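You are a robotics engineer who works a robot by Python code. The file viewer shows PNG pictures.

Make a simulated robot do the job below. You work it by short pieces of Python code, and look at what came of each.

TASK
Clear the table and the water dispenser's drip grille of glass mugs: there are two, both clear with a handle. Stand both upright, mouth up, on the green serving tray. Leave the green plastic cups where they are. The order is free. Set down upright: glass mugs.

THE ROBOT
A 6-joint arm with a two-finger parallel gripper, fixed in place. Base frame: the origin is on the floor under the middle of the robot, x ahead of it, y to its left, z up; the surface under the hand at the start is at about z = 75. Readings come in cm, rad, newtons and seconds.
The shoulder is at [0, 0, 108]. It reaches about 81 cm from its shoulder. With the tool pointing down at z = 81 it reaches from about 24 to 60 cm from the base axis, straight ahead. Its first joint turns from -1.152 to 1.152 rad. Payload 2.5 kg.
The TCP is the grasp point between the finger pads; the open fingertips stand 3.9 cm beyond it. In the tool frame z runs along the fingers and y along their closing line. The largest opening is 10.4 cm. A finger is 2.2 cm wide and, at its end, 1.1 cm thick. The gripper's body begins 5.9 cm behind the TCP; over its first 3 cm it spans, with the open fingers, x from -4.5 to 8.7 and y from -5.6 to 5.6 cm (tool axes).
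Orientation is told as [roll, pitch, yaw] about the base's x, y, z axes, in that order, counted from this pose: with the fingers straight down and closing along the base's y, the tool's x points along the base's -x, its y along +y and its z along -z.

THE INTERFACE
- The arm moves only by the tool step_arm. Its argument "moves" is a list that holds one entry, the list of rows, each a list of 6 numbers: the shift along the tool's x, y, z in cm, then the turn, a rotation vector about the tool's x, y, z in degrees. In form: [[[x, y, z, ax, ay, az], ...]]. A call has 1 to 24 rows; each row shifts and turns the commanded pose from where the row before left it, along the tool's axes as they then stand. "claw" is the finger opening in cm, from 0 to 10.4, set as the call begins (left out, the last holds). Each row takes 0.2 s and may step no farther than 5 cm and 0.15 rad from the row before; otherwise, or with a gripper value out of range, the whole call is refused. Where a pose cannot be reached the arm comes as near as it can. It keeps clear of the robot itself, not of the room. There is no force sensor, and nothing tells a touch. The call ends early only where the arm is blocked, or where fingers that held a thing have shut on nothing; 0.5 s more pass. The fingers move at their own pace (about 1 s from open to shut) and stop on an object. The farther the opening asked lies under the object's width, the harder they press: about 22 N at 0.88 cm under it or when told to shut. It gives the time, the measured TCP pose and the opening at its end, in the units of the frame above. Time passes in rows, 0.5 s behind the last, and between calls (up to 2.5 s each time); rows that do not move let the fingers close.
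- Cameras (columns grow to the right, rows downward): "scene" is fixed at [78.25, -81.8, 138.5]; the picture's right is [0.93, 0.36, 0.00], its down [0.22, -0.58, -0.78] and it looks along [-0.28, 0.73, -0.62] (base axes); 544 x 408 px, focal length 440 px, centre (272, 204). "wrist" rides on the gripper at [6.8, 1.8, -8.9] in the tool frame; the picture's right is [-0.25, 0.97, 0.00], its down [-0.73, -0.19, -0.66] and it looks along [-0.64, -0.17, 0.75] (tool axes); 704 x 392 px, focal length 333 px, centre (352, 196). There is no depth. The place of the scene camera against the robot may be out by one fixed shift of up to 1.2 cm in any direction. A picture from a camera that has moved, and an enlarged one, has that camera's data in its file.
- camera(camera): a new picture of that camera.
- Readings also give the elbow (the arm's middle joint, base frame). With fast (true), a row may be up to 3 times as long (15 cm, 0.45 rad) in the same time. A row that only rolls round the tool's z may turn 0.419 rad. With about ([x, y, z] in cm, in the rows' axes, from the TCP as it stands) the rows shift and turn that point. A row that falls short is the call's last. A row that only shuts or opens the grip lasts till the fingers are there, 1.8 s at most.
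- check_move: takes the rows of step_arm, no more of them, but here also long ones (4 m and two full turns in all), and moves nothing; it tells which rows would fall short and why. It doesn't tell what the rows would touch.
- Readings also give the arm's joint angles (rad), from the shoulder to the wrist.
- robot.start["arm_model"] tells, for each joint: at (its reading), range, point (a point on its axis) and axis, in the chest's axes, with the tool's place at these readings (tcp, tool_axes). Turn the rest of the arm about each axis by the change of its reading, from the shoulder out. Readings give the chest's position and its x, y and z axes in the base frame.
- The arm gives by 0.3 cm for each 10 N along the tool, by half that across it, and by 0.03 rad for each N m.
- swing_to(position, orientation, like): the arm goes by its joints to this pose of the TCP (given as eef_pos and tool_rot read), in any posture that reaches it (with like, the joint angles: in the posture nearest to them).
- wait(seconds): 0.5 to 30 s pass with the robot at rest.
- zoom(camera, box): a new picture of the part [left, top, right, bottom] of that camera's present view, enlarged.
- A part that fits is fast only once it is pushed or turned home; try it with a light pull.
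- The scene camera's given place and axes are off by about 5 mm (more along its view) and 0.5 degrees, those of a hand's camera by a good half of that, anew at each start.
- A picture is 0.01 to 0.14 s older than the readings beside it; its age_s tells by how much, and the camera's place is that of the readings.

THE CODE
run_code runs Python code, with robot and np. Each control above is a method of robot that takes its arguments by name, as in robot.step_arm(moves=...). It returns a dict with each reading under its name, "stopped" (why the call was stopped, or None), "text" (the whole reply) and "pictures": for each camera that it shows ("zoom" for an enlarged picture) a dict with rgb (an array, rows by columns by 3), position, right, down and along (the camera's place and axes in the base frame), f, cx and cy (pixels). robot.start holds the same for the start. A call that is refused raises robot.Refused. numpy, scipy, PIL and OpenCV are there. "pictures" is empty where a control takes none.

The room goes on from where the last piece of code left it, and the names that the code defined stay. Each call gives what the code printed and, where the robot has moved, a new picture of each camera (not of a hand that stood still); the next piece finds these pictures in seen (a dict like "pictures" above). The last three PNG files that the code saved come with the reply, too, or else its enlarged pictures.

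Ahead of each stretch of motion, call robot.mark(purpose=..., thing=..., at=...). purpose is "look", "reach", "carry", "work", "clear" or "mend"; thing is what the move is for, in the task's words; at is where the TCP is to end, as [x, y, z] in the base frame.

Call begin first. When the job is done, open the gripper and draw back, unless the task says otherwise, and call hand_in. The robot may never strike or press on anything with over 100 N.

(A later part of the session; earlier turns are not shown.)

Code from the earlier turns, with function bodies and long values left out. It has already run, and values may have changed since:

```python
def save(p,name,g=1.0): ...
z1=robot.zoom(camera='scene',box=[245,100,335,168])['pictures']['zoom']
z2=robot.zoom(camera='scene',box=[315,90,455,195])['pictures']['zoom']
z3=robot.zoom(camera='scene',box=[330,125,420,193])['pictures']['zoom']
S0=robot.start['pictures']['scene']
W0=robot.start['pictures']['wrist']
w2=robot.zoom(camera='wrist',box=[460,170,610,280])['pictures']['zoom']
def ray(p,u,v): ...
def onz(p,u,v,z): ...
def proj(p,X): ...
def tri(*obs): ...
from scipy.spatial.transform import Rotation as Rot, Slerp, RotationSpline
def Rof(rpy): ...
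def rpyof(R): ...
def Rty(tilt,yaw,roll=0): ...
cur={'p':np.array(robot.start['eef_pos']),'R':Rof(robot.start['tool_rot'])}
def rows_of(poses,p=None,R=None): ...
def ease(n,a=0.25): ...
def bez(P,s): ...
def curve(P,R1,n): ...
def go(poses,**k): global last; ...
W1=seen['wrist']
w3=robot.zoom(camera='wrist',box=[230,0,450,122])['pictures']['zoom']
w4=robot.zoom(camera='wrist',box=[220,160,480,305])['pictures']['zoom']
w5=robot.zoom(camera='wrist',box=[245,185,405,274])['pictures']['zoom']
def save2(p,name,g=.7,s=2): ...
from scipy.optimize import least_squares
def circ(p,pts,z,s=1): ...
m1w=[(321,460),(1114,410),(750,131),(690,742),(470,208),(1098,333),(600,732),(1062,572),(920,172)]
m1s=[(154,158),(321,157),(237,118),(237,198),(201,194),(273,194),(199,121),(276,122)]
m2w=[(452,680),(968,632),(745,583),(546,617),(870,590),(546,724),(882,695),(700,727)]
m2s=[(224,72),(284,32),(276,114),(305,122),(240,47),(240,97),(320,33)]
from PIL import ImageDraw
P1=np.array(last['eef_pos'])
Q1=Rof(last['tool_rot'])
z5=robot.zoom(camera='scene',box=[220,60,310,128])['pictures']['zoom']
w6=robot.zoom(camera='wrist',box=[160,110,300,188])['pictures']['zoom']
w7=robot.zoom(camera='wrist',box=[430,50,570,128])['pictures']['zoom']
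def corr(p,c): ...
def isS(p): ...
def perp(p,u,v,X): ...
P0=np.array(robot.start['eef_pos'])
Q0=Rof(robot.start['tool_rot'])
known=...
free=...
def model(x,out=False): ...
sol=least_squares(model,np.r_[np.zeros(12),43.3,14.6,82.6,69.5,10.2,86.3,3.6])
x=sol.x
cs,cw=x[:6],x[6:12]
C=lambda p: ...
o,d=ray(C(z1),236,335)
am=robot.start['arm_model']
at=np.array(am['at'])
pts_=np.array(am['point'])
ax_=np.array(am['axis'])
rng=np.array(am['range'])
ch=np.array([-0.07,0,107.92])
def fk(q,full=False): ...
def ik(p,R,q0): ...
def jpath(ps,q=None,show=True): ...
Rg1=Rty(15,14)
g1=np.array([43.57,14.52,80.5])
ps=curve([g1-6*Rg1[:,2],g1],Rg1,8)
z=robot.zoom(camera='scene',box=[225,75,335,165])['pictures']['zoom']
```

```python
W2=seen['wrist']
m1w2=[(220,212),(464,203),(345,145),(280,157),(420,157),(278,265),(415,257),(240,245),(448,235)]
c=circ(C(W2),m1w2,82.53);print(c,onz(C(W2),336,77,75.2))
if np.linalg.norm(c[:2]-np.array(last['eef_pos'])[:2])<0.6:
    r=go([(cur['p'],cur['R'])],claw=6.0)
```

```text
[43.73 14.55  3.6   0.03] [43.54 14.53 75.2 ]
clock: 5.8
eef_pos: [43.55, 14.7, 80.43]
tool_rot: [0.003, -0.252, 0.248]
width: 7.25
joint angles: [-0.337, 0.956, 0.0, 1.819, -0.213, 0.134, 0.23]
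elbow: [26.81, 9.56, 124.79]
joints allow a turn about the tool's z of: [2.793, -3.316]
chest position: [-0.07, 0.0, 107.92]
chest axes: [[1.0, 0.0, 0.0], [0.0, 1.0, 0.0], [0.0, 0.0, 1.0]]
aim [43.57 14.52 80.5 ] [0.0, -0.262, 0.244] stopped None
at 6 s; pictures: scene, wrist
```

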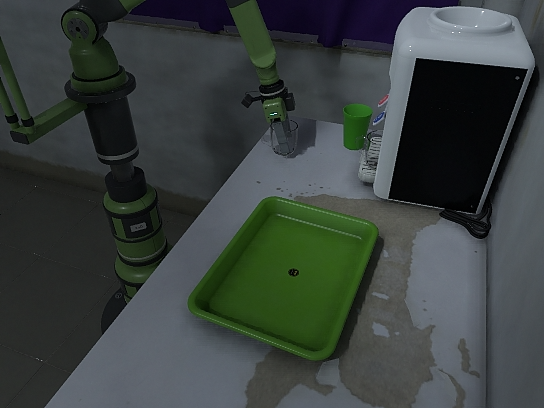

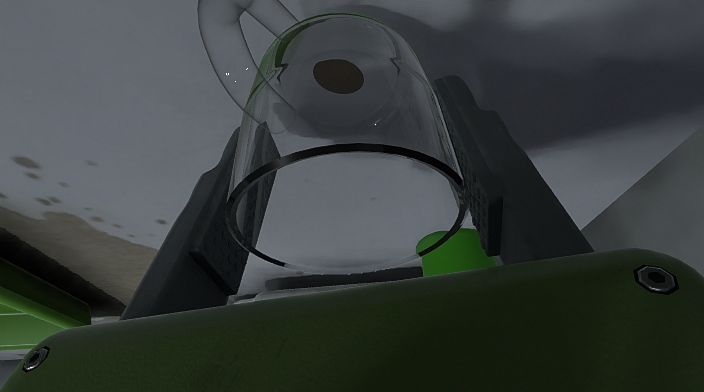

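```python
W3=seen['wrist']
zt=robot.zoom(camera='scene',box=[170,190,400,363])['pictures']['zoom']
im=save2(zt,'a.png');d=ImageDraw.Draw(im)
th=np.linspace(0,2*np.pi,50)
def ring(c,r):return np.c_[c[0]+r*np.cos(th),c[1]+r*np.sin(th),c[2]+0*th]
for c in([56.5,-31.5,75.3],[62,-19.5,75.3]):d.line([tuple(x) for x in proj(C(zt),ring(c,3.64))*2],fill='red')
im.save('a.png')
im=save2(W0,'b.png');d=ImageDraw.Draw(im)
for c in([56.5,-31.5,75.3],[62,-19.5,75.3]):d.line([tuple(x) for x in proj(C(W0),ring(c,3.64))*2],fill='red')
im.save('b.png')
for z in (77,78,79,80):
    print(z,[onz(C(S0),*uv,z)[:2] for uv in[(226,247),(320,208),(360,290),(255,338)]],[onz(C(W0),*uv,z)[:2] for uv in[(180,72),(368,140),(290,248),(80,180)]])
Rp1=Rty(15,-28);p1=np.array([56.5,-31.5,83.0])
ps=curve([[43.6,14.5,92],[45,5,91],[55,-28,92],[56.5,-31.5,90],p1],Rp1,20)
print(np.abs(np.array(rows_of(ps))).max(0));jpath(ps);print(robot.check_move(moves=[rows_of(ps)])['text'])
```

```text
77 [array([ 46.06, -26.89]), array([60.2 , -8.42]), array([ 73.39, -28.47]), array([ 59.61, -44.35])] [array([ 47.24, -25.85]), array([59.25, -9.77]), array([ 74.48, -25.03]), array([ 55.99, -45.46])]
78 [array([ 46.57, -27.8 ]), array([60.48, -9.64]), array([ 73.47, -29.36]), array([ 59.91, -44.98])] [array([ 47.01, -25.26]), array([58.65, -9.67]), array([ 73.41, -24.47]), array([ 55.49, -44.26])]
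79 [array([ 47.09, -28.71]), array([ 60.77, -10.85]), array([ 73.54, -30.25]), array([ 60.21, -45.61])] [array([ 46.78, -24.67]), array([58.05, -9.58]), array([ 72.34, -23.9 ]), array([ 54.99, -43.07])]
80 [array([ 47.61, -29.62]), array([ 61.06, -12.06]), array([ 73.61, -31.13]), array([ 60.5 , -46.23])] [array([ 46.54, -24.08]), array([57.45, -9.48]), array([ 71.27, -23.34]), array([ 54.49, -41.88])]
[2.   5.1  1.78 0.72 0.   2.7 ]
[43.57 14.52 80.88] [-0.33  0.94  0.    1.83 -0.25  0.13  0.27] 0.0
[43.59 14.45 81.95] [-0.33  0.91  0.    1.84 -0.25  0.16  0.27] 0.0
[43.64 14.15 83.53] [-0.33  0.87  0.    1.85 -0.25  0.19  0.27] 0.0
[43.81 13.3  85.37] [-0.31  0.82  0.    1.86 -0.24  0.24  0.26] 0.0
[44.22 11.46 87.21] [-0.27  0.77  0.    1.87 -0.23  0.29  0.22] 0.0
[44.94  8.45 88.68] [-0.2   0.74  0.    1.86 -0.2   0.33  0.15] 0.0
[45.93  4.53 89.68] [-0.11  0.72  0.    1.84 -0.16  0.37  0.05] 0.0
[47.15 -0.08 90.31] [-0.    0.72  0.    1.8  -0.12  0.41 -0.06] 0.0
[48.54 -5.15 90.65] [ 0.11  0.75  0.    1.72 -0.1   0.48 -0.18] 0.0
[ 50.02 -10.37  90.73] [ 0.21  0.8   0.    1.6  -0.09  0.56 -0.28] 0.0
[ 51.5  -15.47  90.59] [ 0.3   0.87  0.    1.46 -0.1   0.65 -0.35] 0.0
[ 52.89 -20.15  90.22] [ 0.38  0.95  0.    1.29 -0.13  0.75 -0.4 ] 0.0
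[ 54.12 -24.17  89.61] [ 0.43  1.04  0.    1.11 -0.16  0.86 -0.43] 0.0
[ 55.12 -27.36  88.73] [ 0.47  1.14  0.    0.92 -0.2   0.96 -0.44] 0.0
[ 55.85 -29.61  87.55] [ 0.5   1.24  0.    0.75 -0.24  1.05 -0.44] 0.0
[ 56.26 -30.84  86.19] [ 0.51  1.32  0.    0.62 -0.27  1.11 -0.41] 0.0
[ 56.43 -31.32  84.92] [ 0.51  1.37  0.    0.54 -0.28  1.13 -0.38] 0.0
[ 56.49 -31.47  83.9 ] [ 0.51  1.41  0.    0.51 -0.29  1.13 -0.35] 0.0
[ 56.5  -31.5   83.23] [ 0.51  1.42  0.    0.5  -0.3   1.12 -0.34] 0.0
[ 56.5 -31.5  83. ] [ 0.51  1.43  0.    0.49 -0.3   1.12 -0.33] 0.0
every row is in reach
at 6 s; pictures: scene, wrist, a.png, b.png
```

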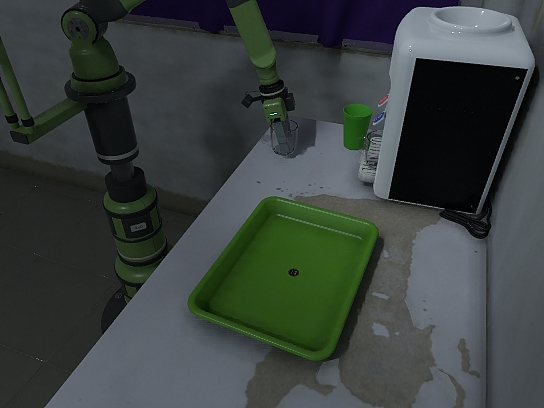

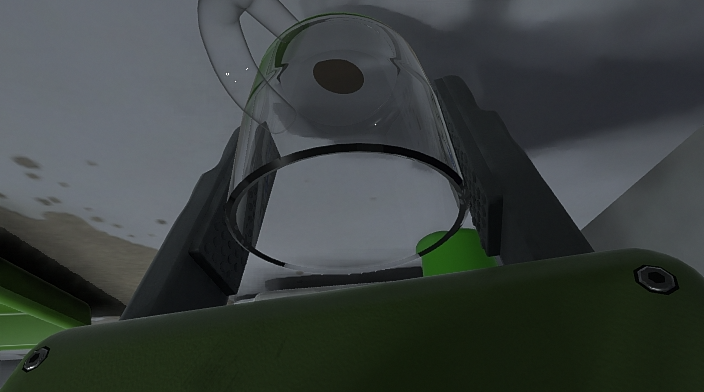

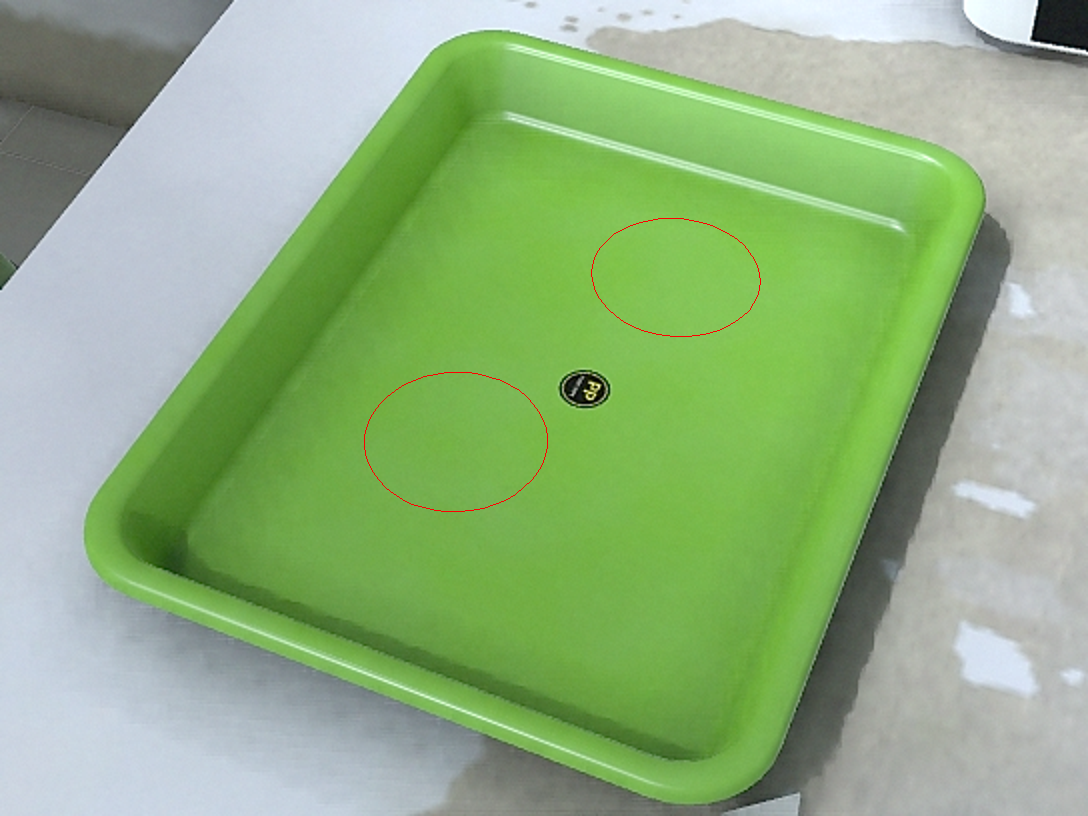

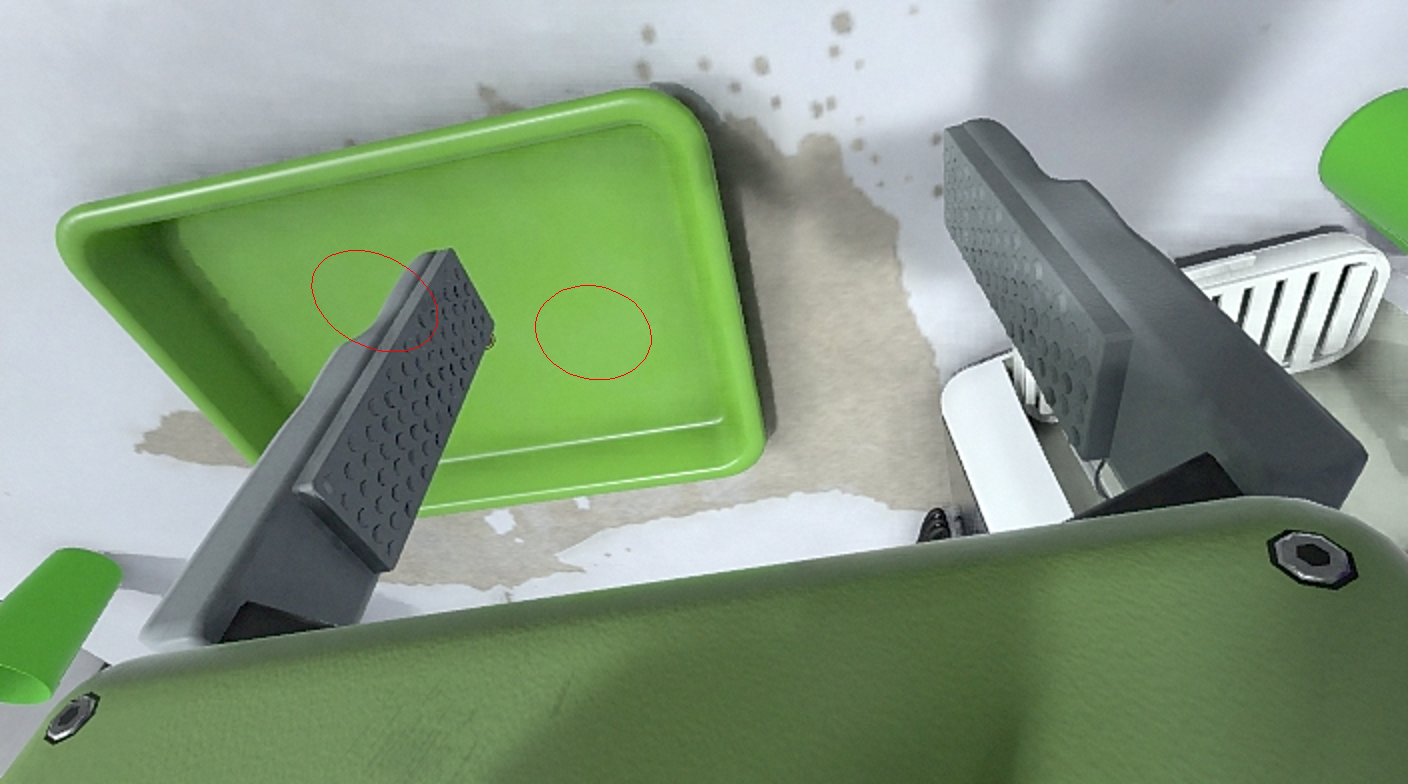

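```python
p1=np.array([56.3,-31.8,82.2])
ps=curve([[43.6,14.5,90],[45,5,89],[55,-28,91],[56.3,-31.8,89],p1],Rp1,22)
print(np.linalg.norm(np.array(rows_of(ps))[:,:3],axis=1).max(),robot.check_move(moves=[rows_of(ps)])['text'])
robot.mark(purpose='carry',thing='glass mug from the table',at=[56.3,-31.8,80.8])
r=go(ps)
z7=robot.zoom(camera='scene',box=[220,230,330,312])['pictures']['zoom'];save2(z7,'a.png')
w8=robot.zoom(camera='wrist',box=[300,20,640,210])['pictures']['zoom'];save2(w8,'b.png')
```

```text
4.957454159246449 every row is in reach
clock: 7.9
eef_pos: [47.08, 1.71, 88.37]
tool_rot: [-0.002, -0.257, -0.006]
width: 5.95
joint angles: [-0.044, 0.768, 0.0, 1.801, -0.14, 0.367, 0.0]
elbow: [24.72, 1.04, 129.65]
joints allow a turn about the tool's z of: [2.967, -2.967]
chest position: [-0.07, 0.0, 107.92]
chest axes: [[1.0, 0.0, 0.0], [0.0, 1.0, 0.0], [0.0, 0.0, 1.0]]
stopped in row 9: the held thing left the tool; the commanded pose is now the measured one
aim [ 56.3 -31.8  82.2] [0.0, -0.262, -0.489] stopped stopped in row 9: the held thing left the tool; the commanded pose is now the measured one
at 8 s; pictures: scene, wrist, a.png, b.png
```

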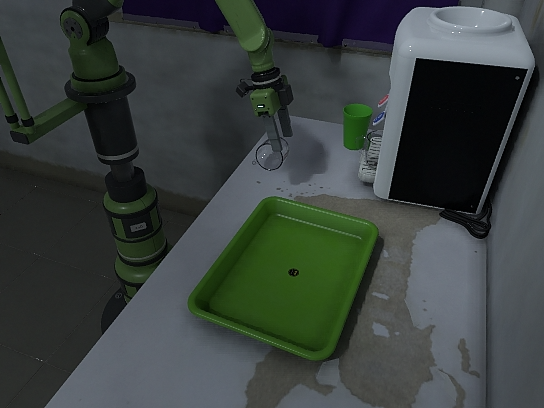

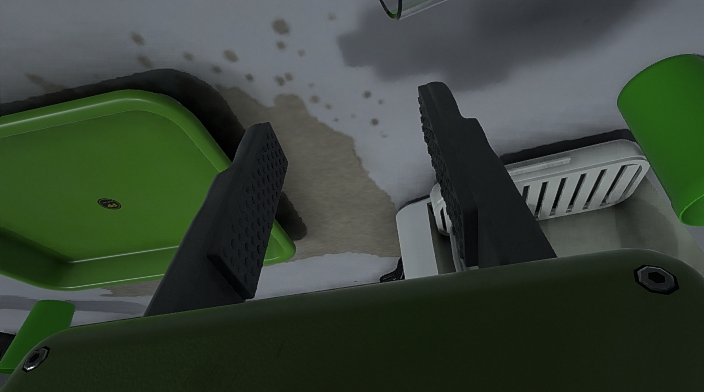

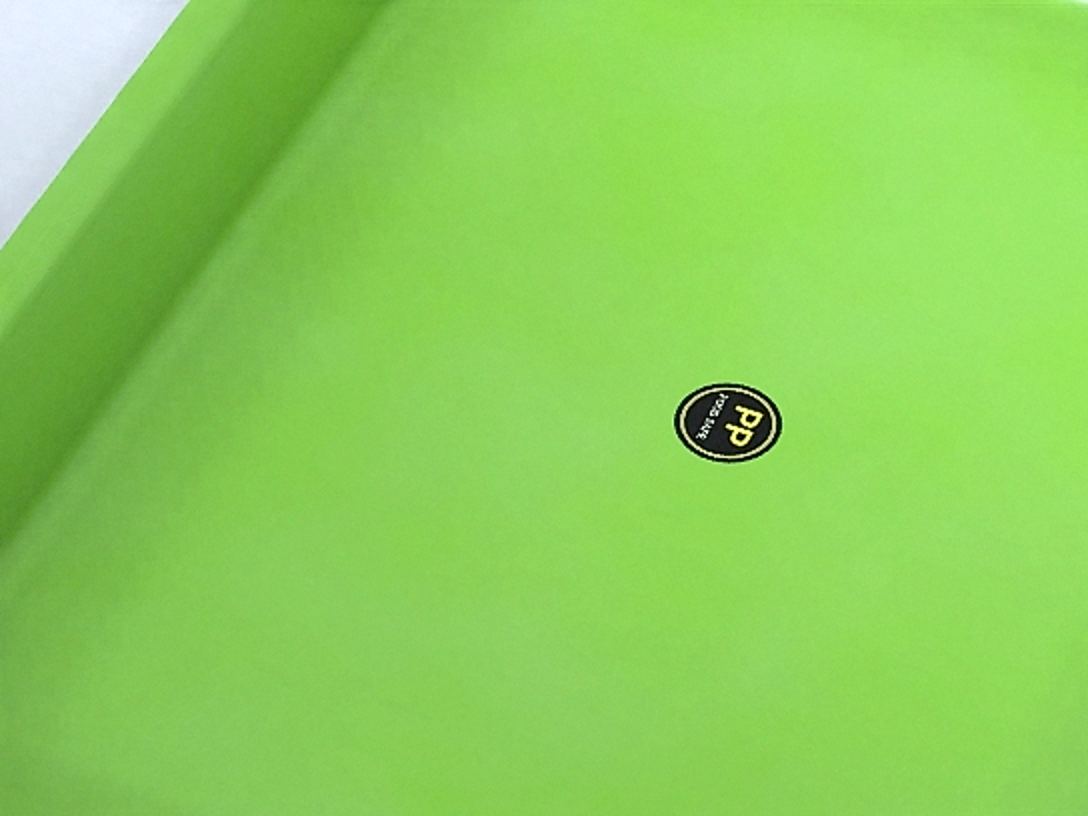

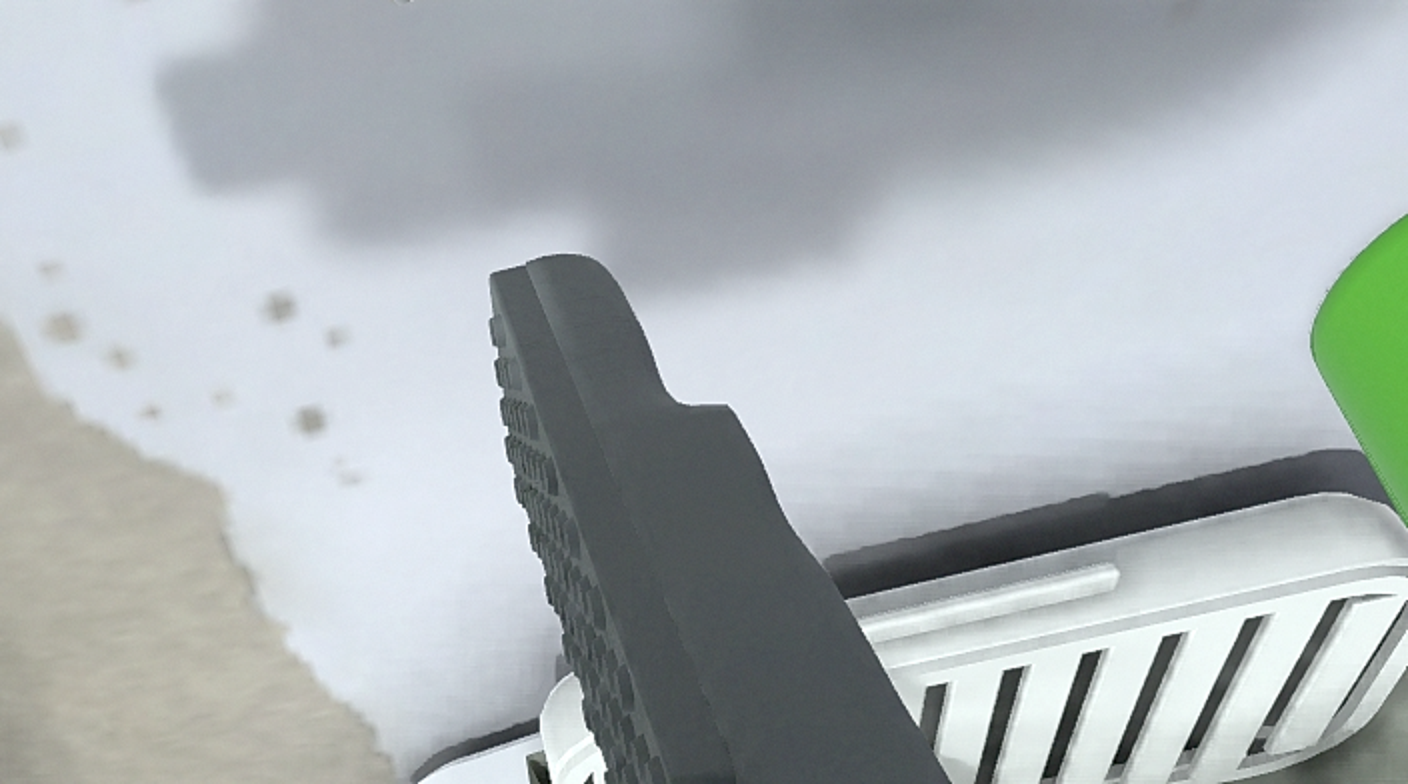

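```python
W4=seen['wrist'];S4=seen['scene']
z8=robot.zoom(camera='scene',box=[225,118,315,186])['pictures']['zoom'];save2(z8,'a.png')
w9=robot.zoom(camera='wrist',box=[350,0,490,78])['pictures']['zoom'];save2(w9,'b.png')
w10=robot.zoom(camera='wrist',box=[50,170,170,237])['pictures']['zoom'];save2(w10,'c.png',s=1)
```

```text
at 8 s; pictures: a.png, b.png, c.png
```

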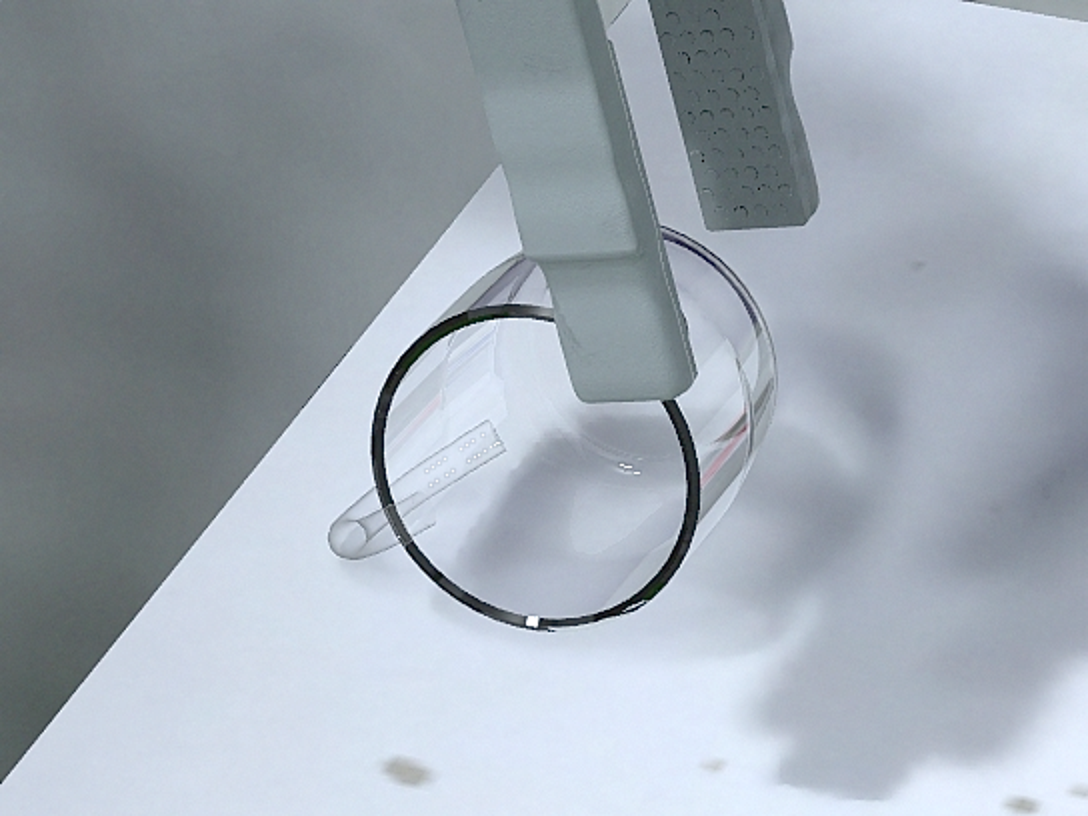

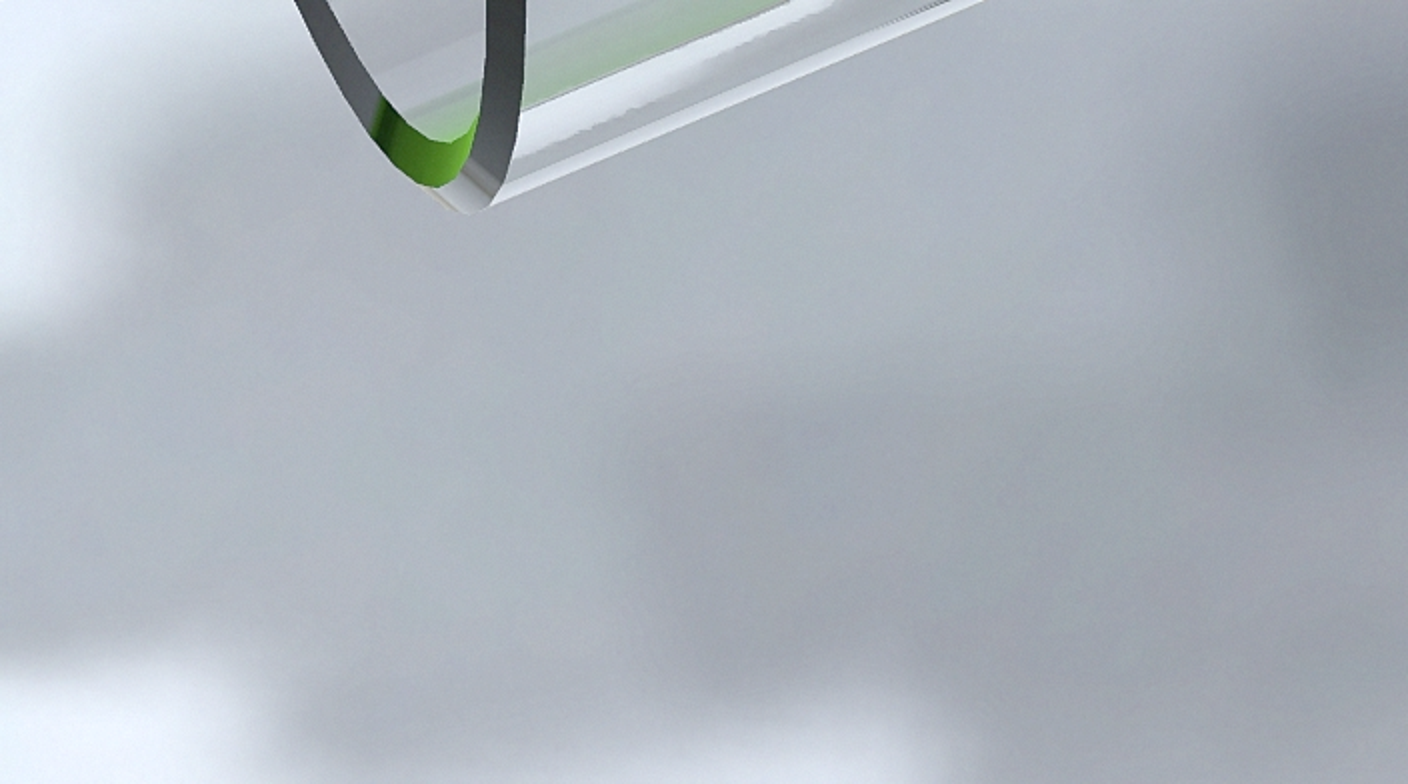

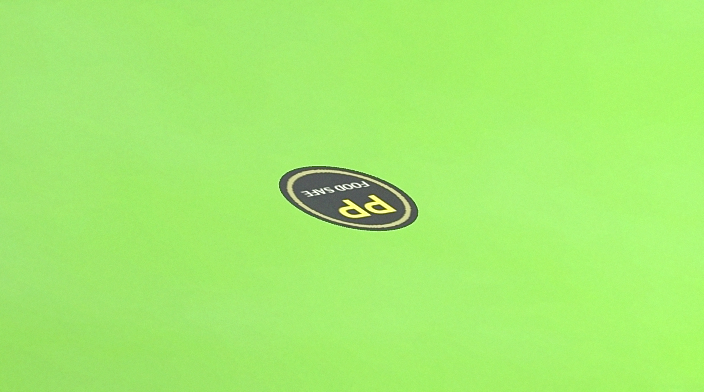

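```python
def axis(az,el):return np.array([np.cos(np.radians(el))*np.cos(np.radians(az)),np.cos(np.radians(el))*np.sin(np.radians(az)),np.sin(np.radians(el))])
def fitrim(obs,x0,r=3.63):
    t=np.linspace(0,2*np.pi,1441)
    def f(x):
        n=axis(x[3],x[4]);a=np.cross(n,[.01,.02,1]);a/=np.linalg.norm(a);b=np.cross(n,a)
        X=x[:3]+r*(np.outer(np.cos(t),a)+np.outer(np.sin(t),b));res=[]
        for p,pts,s in obs:
            q=C(p);uv=proj(q,X);sc=np.linalg.norm(x[:3]-q['position'])/q['f']
            for u in np.array(pts)/s:
                i=np.argmin(np.linalg.norm(uv[:-1]-u,axis=1));tg=uv[i+1]-uv[i];tg/=np.linalg.norm(tg);e=u-uv[i]
                res.append(sc*(tg[0]*e[1]-tg[1]*e[0]))
        return np.array(res)
    s=least_squares(f,x0,diff_step=1e-5);return s.x,np.std(s.fun)
ls=[(371,445),(515,304),(701,495),(545,630),(430,329),(675,400),(645,602),(405,548),(470,606),(388,372),(688,552)]
lw=[(295,0),(372,137),(465,214),(519,120),(526,0),(497,200),(430,192)]
print(fitrim([(z8,ls,2)],[44,3,80,-90,20]))
fx,e=fitrim([(z8,ls,2),(w9,lw,2)],[44,3,80,-90,20]);print(fx,e)
print('logo',tri((C(z7),728/2,422/2),(C(w10),348,198)))
print('table edge',onz(C(z8),0,785/2,75),onz(C(z8),250,165/2,75))
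# profile of the mug from the wrist view of the grille mug
q=C(w5);m2=np.array([69.44,10.15])
for u,v in [(452,680),(446,450),(450,350),(459,250),(475,210),(510,165),(968,632),(943,400),(928,310),(908,220),(885,180),(850,140)]:
    o,d=ray(q,u/2,v/2);s=((m2-o[:2])@d[:2])/(d[:2]@d[:2]);X=o+s*d;print(round(X[2]-79,2),round(np.linalg.norm(X[:2]-m2),2))
z9=robot.zoom(camera='scene',box=[225,118,315,186])['pictures']['zoom']
print(np.abs(z9['rgb'].astype(float)-z8['rgb']).mean())
```

```text
(array([ 43.41,   3.86,  79.26, -87.94,   8.65]), np.float64(0.01154195485694854))
[ 43.38   4.    79.21 -87.51  10.7 ] 0.03388502302005813
logo (array([ 60.38, -26.78,  74.97]), [array([ 1.8, -0.5]), array([-4.4, -2.2])])
table edge [35.   -4.89 75.  ] [35.18 22.64 75.  ]
7.52 3.62
4.16 3.61
2.63 3.51
1.04 3.33
0.39 3.08
-0.34 2.53
7.47 3.63
3.99 3.63
2.57 3.55
1.09 3.39
0.38 3.11
-0.35 2.64
0.8106812884467512
at 8 s; pictures: 033_zoom.png
```

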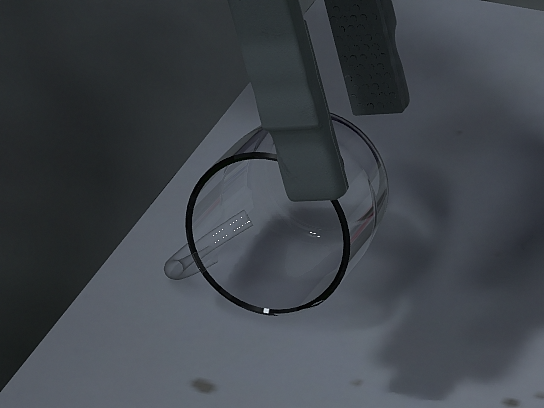

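```python
print('spot',tri((C(z8),408/2,771/2),(C(W4),281,26),(C(W0),421,11)))
print('spot2',tri((C(z8),1022/2,804/2),(C(w8),280/2,307/2)))
# handle outline from the upright picture
m1=np.array([43.57,14.52]);hd=np.array([np.cos(np.radians(208)),np.sin(np.radians(208))]);nn=np.array([-hd[1],hd[0]])
for uv in [(155,177),(125,177),(100,192),(93,215),(104,252),(157,281),(155,196),(125,195),(111,215),(119,244),(157,261)]:
    o,d=ray(C(z1),*uv);X=o+d*((m1-o[:2])@nn)/(d[:2]@nn);print(uv,round((X[:2]-m1)@hd,2),round(X[2]-82.53,2),end=' | ')
rc=np.array([43.39,3.98,79.2]);n=axis(-87.9,9)
ex=np.cross([0,0,1],n);ex/=np.linalg.norm(ex);up=np.cross(n,ex);print(ex,up)
H=np.array([[3.4,-1.3],[4.9,-1.3],[5.7,-2.0],[5.95,-3.1],[5.6,-4.8],[3.3,-6.3]])
prof=[(3.63,0),(3.63,-3.5),(3.35,-6.4),(2.6,-7.8)]
im=save2(z8,'a.png');d=ImageDraw.Draw(im)
for ang,col in((30,'red'),(36,'blue'),(42,'green')):
    h=-ex*np.cos(np.radians(ang))-up*np.sin(np.radians(ang))
    X=rc+np.outer(H[:,0],h)+np.outer(H[:,1],n);print(ang,X[:,2].min());d.line([tuple(x) for x in proj(C(z8),X)*2],fill=col)
for r_,h_ in prof:
    X=rc+h_*n+r_*(np.outer(np.cos(th),ex)+np.outer(np.sin(th),up));d.line([tuple(x) for x in proj(C(z8),X)*2],fill='orange')
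im.save('a.png')
def grasp(tilt,cam):
    zt=-n*np.cos(np.radians(tilt))-up*np.sin(np.radians(tilt));y=ex*cam;return np.c_[np.cross(y,zt),y,zt]
for tilt in (35,45,55):
    for cam in (1,-1):
        R=grasp(tilt,cam);g=rc-2.7*n-2*R[:,2]
        q=jpath(curve([g-11*R[:,2],g],R,10),show=False);print(tilt,cam,R[:,0],g,q,ik(g,R,q)[1])
```

```text
spot (array([46.09, -2.71, 77.43]), [array([ 66.8, -16. ]), array([-28.7, -10.4]), array([ -4.2, -19.5])])
spot2 (array([54.8 ,  1.88, 74.92]), [array([ 0.2, -0.3]), array([-0.3, -0.4])])
(155, 177) 3.66 -0.73 | (125, 177) 4.98 -0.63 | (100, 192) 6.09 -1.28 | (93, 215) 6.42 -2.4 | (104, 252) 5.98 -4.31 | (157, 281) 3.62 -5.99 | (155, 196) 3.67 -1.67 | (125, 195) 4.99 -1.52 | (111, 215) 5.63 -2.46 | (119, 244) 5.3 -3.95 | (157, 261) 3.61 -4.96 | [ 1.    0.04 -0.  ] [-0.01  0.16  0.99]
30 75.68358721414052
36 75.19804218121384
42 74.74811657768531
35 1 [-0.03  0.69  0.72] [43.34  5.21 80.17] [0.22 1.17 0.   1.55 0.68 1.15 0.19] 0.0
35 -1 [ 0.03 -0.69 -0.72] [43.34  5.21 80.17] [ 0.22  1.17  0.    1.55  0.68  1.15 -2.96] 0.0
45 1 [-0.03  0.81  0.59] [43.34  5.47 80.4 ] [0.15 1.09 0.   1.62 0.67 0.95 0.35] 0.0
45 -1 [ 0.03 -0.81 -0.59] [43.34  5.47 80.4 ] [ 0.15  1.09  0.    1.61  0.67  0.95 -2.79] 0.0
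55 1 [-0.03  0.9   0.44] [43.32  5.77 80.58] [0.08 1.03 0.   1.66 0.59 0.77 0.57] 0.0
55 -1 [ 0.03 -0.9  -0.44] [43.32  5.77 80.58] [ 0.08  1.03  0.    1.66  0.59  0.77 -2.57] 0.0
at 8 s; pictures: a.png
```

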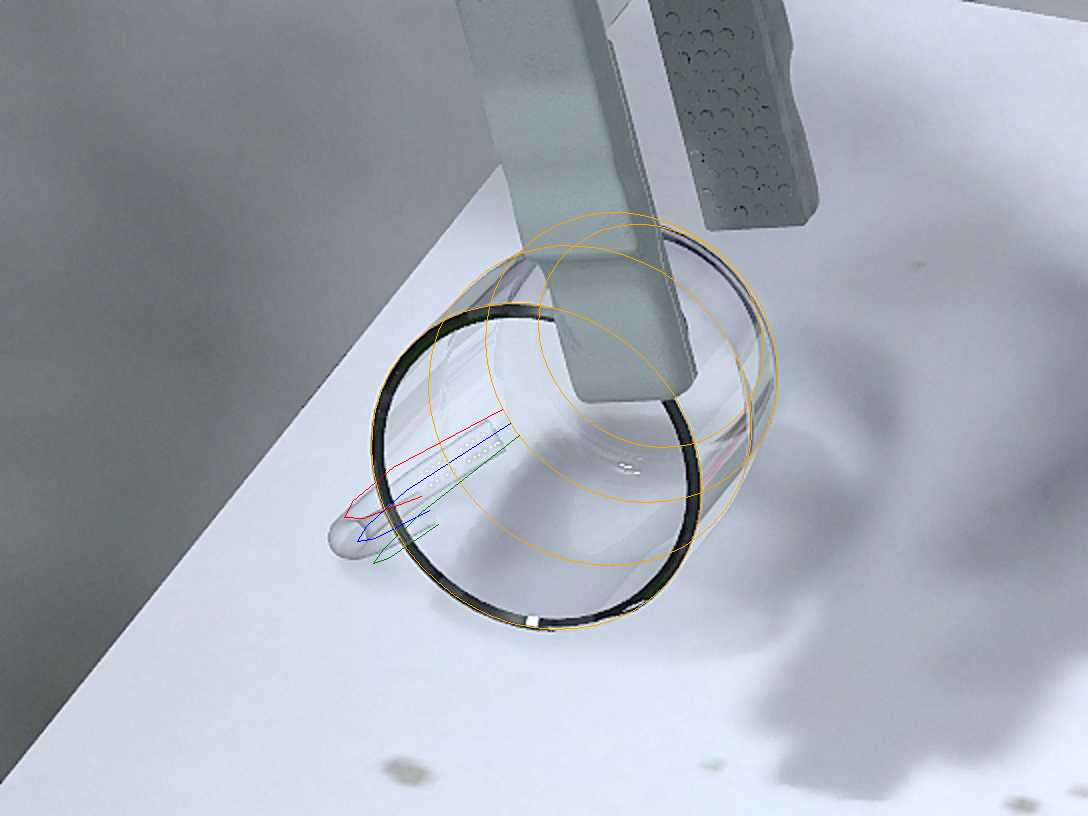

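```python
Rg=Rot.from_rotvec(-n*np.radians(10)).as_matrix()@grasp(45,-1)
print(Rg)
g=rc-2.6*n-1.5*Rg[:,2];pre=g-10*Rg[:,2]
ps=curve([[46,1,91.5],pre+[0,-.5,2],pre],Rg,18)
def fingerpts(p,R,w):
    L=np.array([[sx*1.1,sy*(w/2+t),z] for sx in(-1,1) for sy in(-1,1) for t in(0,1.1) for z in(3.9,0)]);return p+L@R.T
print([round(fingerpts(p,R,10.4)[:,2].min(),1) for p,R in ps])
rw=np.array(rows_of(ps));print(np.linalg.norm(rw[:,3:],axis=1).max())
q=jpath(ps);q=jpath([(g,Rg)],q)
print(robot.check_move(moves=[rows_of(ps+[(g,Rg)])])['text'])
sv=dict(cur);cur.update(p=g+[0,0,3],R=Rg)
pp=curve([[43.5,5.5,91],[55,-28,92],[58,-30.5,89],[58,-30.5,83]],Rty(45,-55,180),22);jpath(pp,q);print(np.linalg.norm(np.array(rows_of(pp))[:,3:],axis=1).max())
cur.update(sv)
```

```text
[[-0.09 -0.99 -0.14]
 [-0.81 -0.01  0.58]
 [-0.58  0.17 -0.8 ]]
[np.float64(84.4), np.float64(84.5), np.float64(84.8), np.float64(85.0), np.float64(85.2), np.float64(85.3), np.float64(85.3), np.float64(85.3), np.float64(85.1), np.float64(84.9), np.float64(84.7), np.float64(84.4), np.float64(84.1), np.float64(83.7), np.float64(83.5), np.float64(83.3), np.float64(83.2), np.float64(83.1)]
6.773159957369285
[47.05  1.69 88.45] [-0.04  0.77  0.    1.8  -0.11  0.37 -0.04] 0.0
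[46.97  1.64 88.66] [-0.03  0.76  0.    1.81 -0.04  0.36 -0.15] 0.0
[46.84  1.54 88.99] [-0.01  0.75  0.    1.82  0.08  0.36 -0.35] 0.0
[46.66  1.39 89.37] [ 0.02  0.74  0.    1.83  0.24  0.38 -0.61] 0.0
[46.43  1.18 89.74] [ 0.05  0.73  0.    1.83  0.4   0.42 -0.91] 0.0
[46.21  0.96 89.99] [ 0.09  0.73  0.    1.83  0.51  0.49 -1.17] 0.0
[46.    0.74 90.13] [ 0.12  0.74  0.    1.81  0.56  0.56 -1.39] 0.0
[45.8   0.52 90.16] [ 0.15  0.75  0.    1.79  0.57  0.65 -1.58] 0.0
[45.61  0.31 90.1 ] [ 0.18  0.77  0.    1.76  0.57  0.74 -1.74] 0.0
[45.45  0.13 89.95] [ 0.2   0.8   0.    1.72  0.54  0.83 -1.88] 0.0
[45.3  -0.03 89.73] [ 0.22  0.83  0.    1.68  0.5   0.92 -2.01] 0.0
[45.18 -0.16 89.44] [ 0.24  0.86  0.    1.63  0.45  1.01 -2.13] 0.0
[45.08 -0.24 89.1 ] [ 0.25  0.9   0.    1.57  0.4   1.11 -2.24] 0.0
[45.01 -0.27 88.73] [ 0.25  0.94  0.    1.51  0.34  1.2  -2.35] 0.0
[44.97 -0.25 88.41] [ 0.25  0.97  0.    1.46  0.29  1.27 -2.43] 0.0
[44.96 -0.22 88.17] [ 0.25  1.    0.    1.42  0.26  1.32 -2.49] 0.0
[44.96 -0.19 88.02] [ 0.25  1.01  0.    1.4   0.24  1.35 -2.53] 0.0
[44.96 -0.18 87.97] [ 0.25  1.02  0.    1.39  0.23  1.36 -2.54] 0.0
[43.51  5.67 79.99] [ 0.14  1.16  0.    1.47  0.46  1.11 -2.55] 0.0
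every row is in reach
[43.51  5.66 83.17] [ 0.14  1.07  0.    1.51  0.42  1.14 -2.52] 0.0
[43.54  5.56 83.68] [ 0.13  1.05  0.    1.52  0.4   1.13 -2.51] 0.0
[43.67  5.17 84.48] [ 0.12  1.02  0.    1.52  0.37  1.11 -2.48] 0.0
[43.99  4.23 85.5 ] [ 0.12  0.99  0.    1.52  0.31  1.1  -2.45] 0.0
[44.62  2.42 86.64] [ 0.13  0.96  0.    1.51  0.22  1.1  -2.41] 0.0
[45.61 -0.4  87.76] [ 0.16  0.93  0.    1.47  0.11  1.11 -2.39] 0.0
[46.83 -3.78 88.65] [ 0.19  0.93  0.    1.41 -0.    1.12 -2.38] 0.0
[48.17 -7.45 89.29] [ 0.22  0.94  0.    1.33 -0.11  1.14 -2.39] 0.0
[ 49.58 -11.21  89.7 ] [ 0.26  0.97  0.    1.25 -0.2   1.15 -2.41] 0.0
[ 50.99 -14.87  89.89] [ 0.29  1.    0.    1.16 -0.29  1.15 -2.43] 0.0
[ 52.34 -18.3   89.87] [ 0.32  1.04  0.    1.08 -0.36  1.13 -2.45] 0.0
[ 53.61 -21.39  89.66] [ 0.34  1.08  0.    1.01 -0.42  1.1  -2.46] 0.0
[ 54.75 -24.06  89.25] [ 0.36  1.12  0.    0.95 -0.48  1.04 -2.45] 0.0
[ 55.73 -26.26  88.66] [ 0.37  1.15  0.    0.92 -0.53  0.96 -2.43] 0.0
[ 56.54 -27.97  87.91] [ 0.38  1.17  0.    0.92 -0.6   0.86 -2.37] 0.0
[ 57.17 -29.19  87.  ] [ 0.38  1.19  0.    0.95 -0.7   0.75 -2.26] 0.0
[ 57.61 -29.95  85.95] [ 0.37  1.21  0.    0.99 -0.84  0.64 -2.1 ] 0.0
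[ 57.85 -30.31  84.97] [ 0.37  1.23  0.    1.04 -1.03  0.55 -1.91] 0.0
[ 57.95 -30.45  84.15] [ 0.36  1.24  0.    1.07 -1.22  0.51 -1.71] 0.0
[ 57.99 -30.49  83.52] [ 0.36  1.25  0.    1.1  -1.38  0.49 -1.56] 0.0
[ 58.   -30.5   83.13] [ 0.36  1.26  0.    1.11 -1.49  0.49 -1.46] 0.0
[ 58.  -30.5  83. ] [ 0.36  1.26  0.    1.12 -1.52  0.49 -1.43] 0.0
5.4483430610258115
at 8 s; pictures: scene, wrist
```

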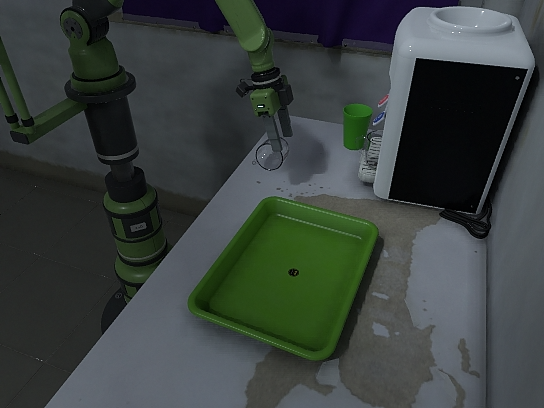

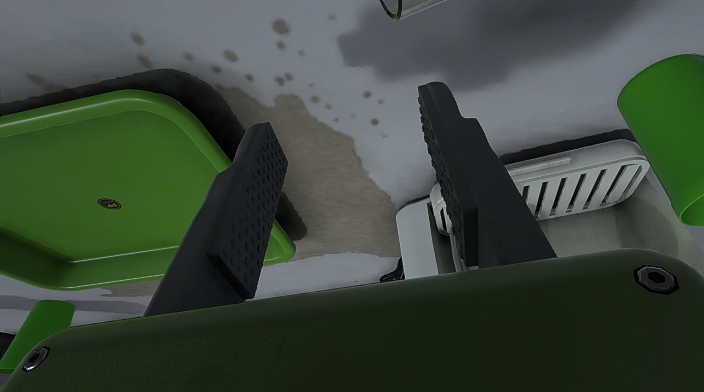

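```python
robot.mark(purpose='mend',thing='glass mug lying on the table',at=g.tolist())
ps=curve([[46,1,91.5],pre+[0,-.5,2],pre],Rg,16)
r=go(ps,claw=10.4)
def drawmug(p,name,rc,n,s=2):
    im=save2(p,name,s=s);d=ImageDraw.Draw(im);a=np.cross(n,[.3,.5,.2]);a/=np.linalg.norm(a);b=np.cross(n,a)
    for r_,h_ in prof:
        X=rc+h_*n+r_*(np.outer(np.cos(th),a)+np.outer(np.sin(th),b));d.line([tuple(x) for x in proj(C(p),X)*s],fill='orange')
    im.save(name)
z10=robot.zoom(camera='scene',box=[225,100,335,183])['pictures']['zoom'];drawmug(z10,'a.png',rc,n)
W5=robot.camera(camera='wrist')['pictures']['wrist'];drawmug(W5,'b.png',rc,n)
```

```text
clock: 11.6
eef_pos: [44.86, -0.12, 88.14]
tool_rot: [0.214, -0.614, 1.455]
width: 10.35
joint angles: [0.253, 1.018, 0.0, 1.395, 0.23, 1.365, -2.539]
elbow: [28.64, -7.64, 122.82]
joints allow a turn about the tool's z of: [5.411, -0.349]
chest position: [-0.07, 0.0, 107.92]
chest axes: [[1.0, 0.0, 0.0], [0.0, 1.0, 0.0], [0.0, 0.0, 1.0]]
aim [44.96 -0.18 87.97] [0.212, -0.615, 1.457] stopped None
at 12 s; pictures: scene, wrist, a.png, b.png
```

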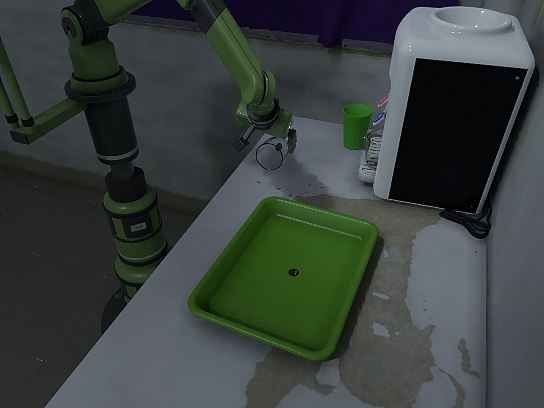

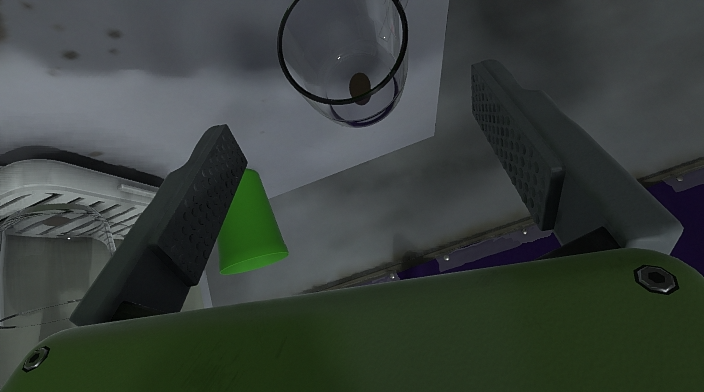

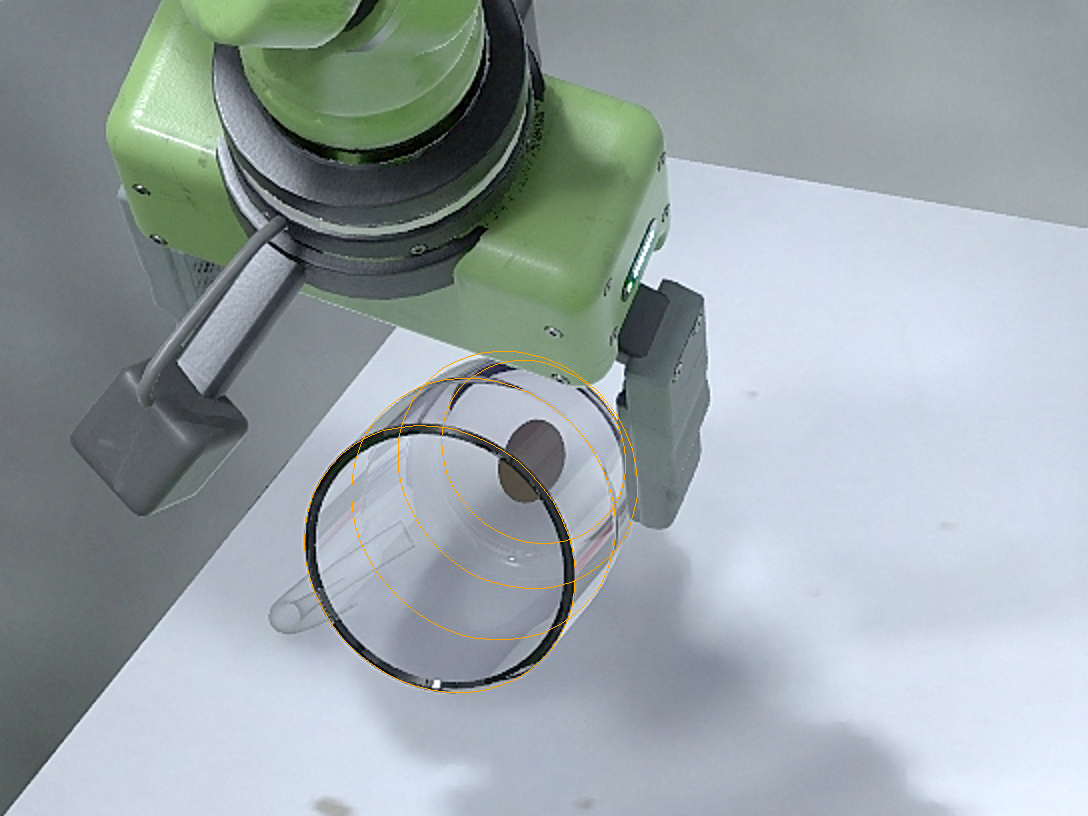

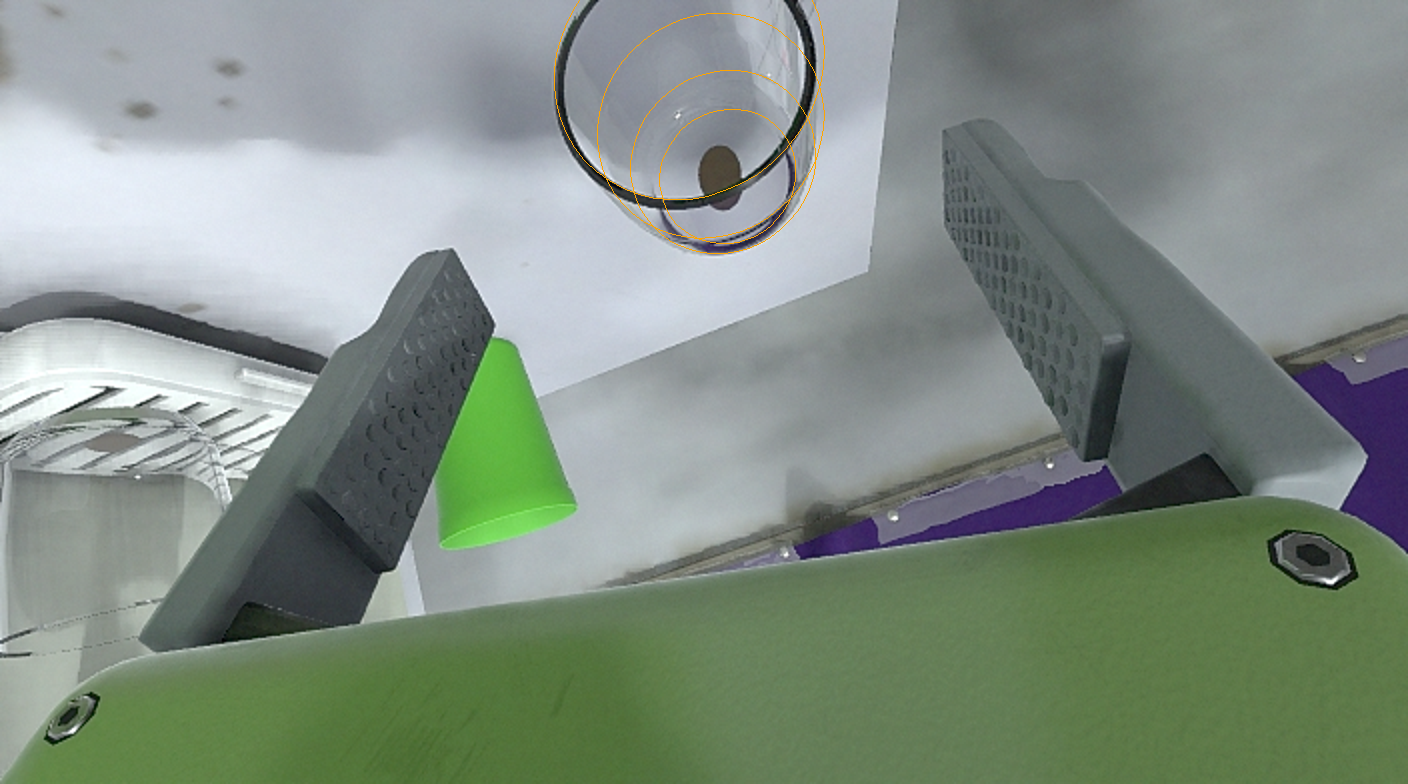

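```python
w11=robot.zoom(camera='wrist',box=[0,150,340,340])['pictures']['zoom']
print('disc',tri((C(z10),532/2,461/2),(C(W5),360,88.5)))
g=g+[0.08,0,0]
r=go(curve([g],Rg,7))
W6=r['pictures']['wrist']
r=go([(cur['p'],cur['R'])],claw=0)
z11=robot.zoom(camera='scene',box=[225,110,335,193])['pictures']['zoom'];drawmug(z11,'a.png',rc,n)
W7=robot.camera(camera='wrist')['pictures']['wrist'];drawmug(W7,'b.png',rc,n);save2(w11,'c.png')
```

```text
disc (array([43.37, 10.9 , 78.31]), [array([ 0.1, -1.3]), array([-0.4, -0.9])])
clock: 13.5
eef_pos: [43.48, 5.57, 79.95]
tool_rot: [0.216, -0.613, 1.454]
width: 10.35
joint angles: [0.14, 1.157, 0.0, 1.466, 0.454, 1.112, -2.55]
elbow: [30.99, -4.54, 118.69]
joints allow a turn about the tool's z of: [5.411, -0.349]
chest position: [-0.07, 0.0, 107.92]
chest axes: [[1.0, 0.0, 0.0], [0.0, 1.0, 0.0], [0.0, 0.0, 1.0]]
aim [43.59  5.67 79.99] [0.212, -0.615, 1.457] stopped None
Traceback (most recent call last):
  File "code19", line 6, in <module>
    W6=r['pictures']['wrist']
       ~~~~~~~~~~~~~^^^^^^^^^
KeyError: 'wrist'
at 13 s; pictures: scene, wrist, 040_zoom.png
```

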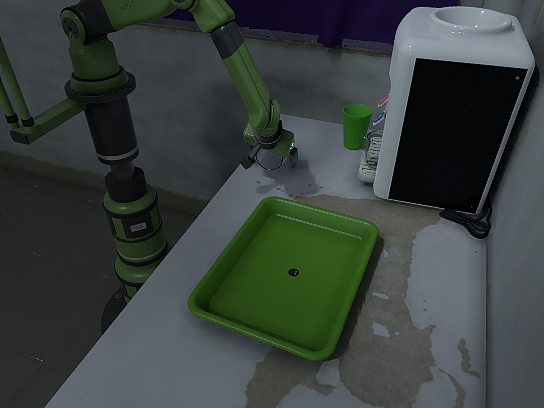

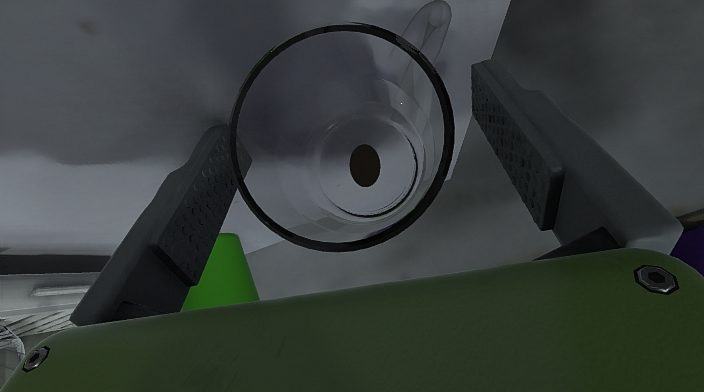

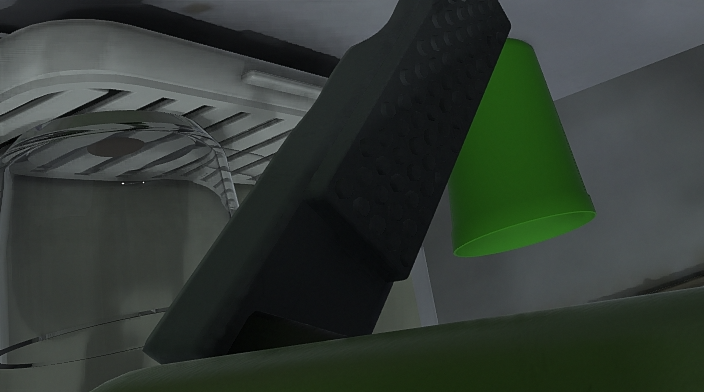

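```python
W6=seen['wrist'];drawmug(W6,'c.png',rc,n)
r=go([(cur['p'],cur['R'])],claw=0)
z11=robot.zoom(camera='scene',box=[225,110,335,193])['pictures']['zoom'];drawmug(z11,'a.png',rc,n)
W7=robot.camera(camera='wrist')['pictures']['wrist'];drawmug(W7,'b.png',rc,n)
```

```text
clock: 14.7
eef_pos: [43.46, 5.6, 79.93]
tool_rot: [0.214, -0.613, 1.454]
width: 7.17
joint angles: [0.14, 1.157, 0.0, 1.468, 0.457, 1.11, -2.55]
elbow: [31.29, -4.5, 118.65]
joints allow a turn about the tool's z of: [5.411, -0.349]
chest position: [-0.07, 0.0, 107.92]
chest axes: [[1.0, 0.0, 0.0], [0.0, 1.0, 0.0], [0.0, 0.0, 1.0]]
aim [43.59  5.67 79.99] [0.212, -0.615, 1.457] stopped None
at 15 s; pictures: scene, wrist, c.png, a.png, b.png
```

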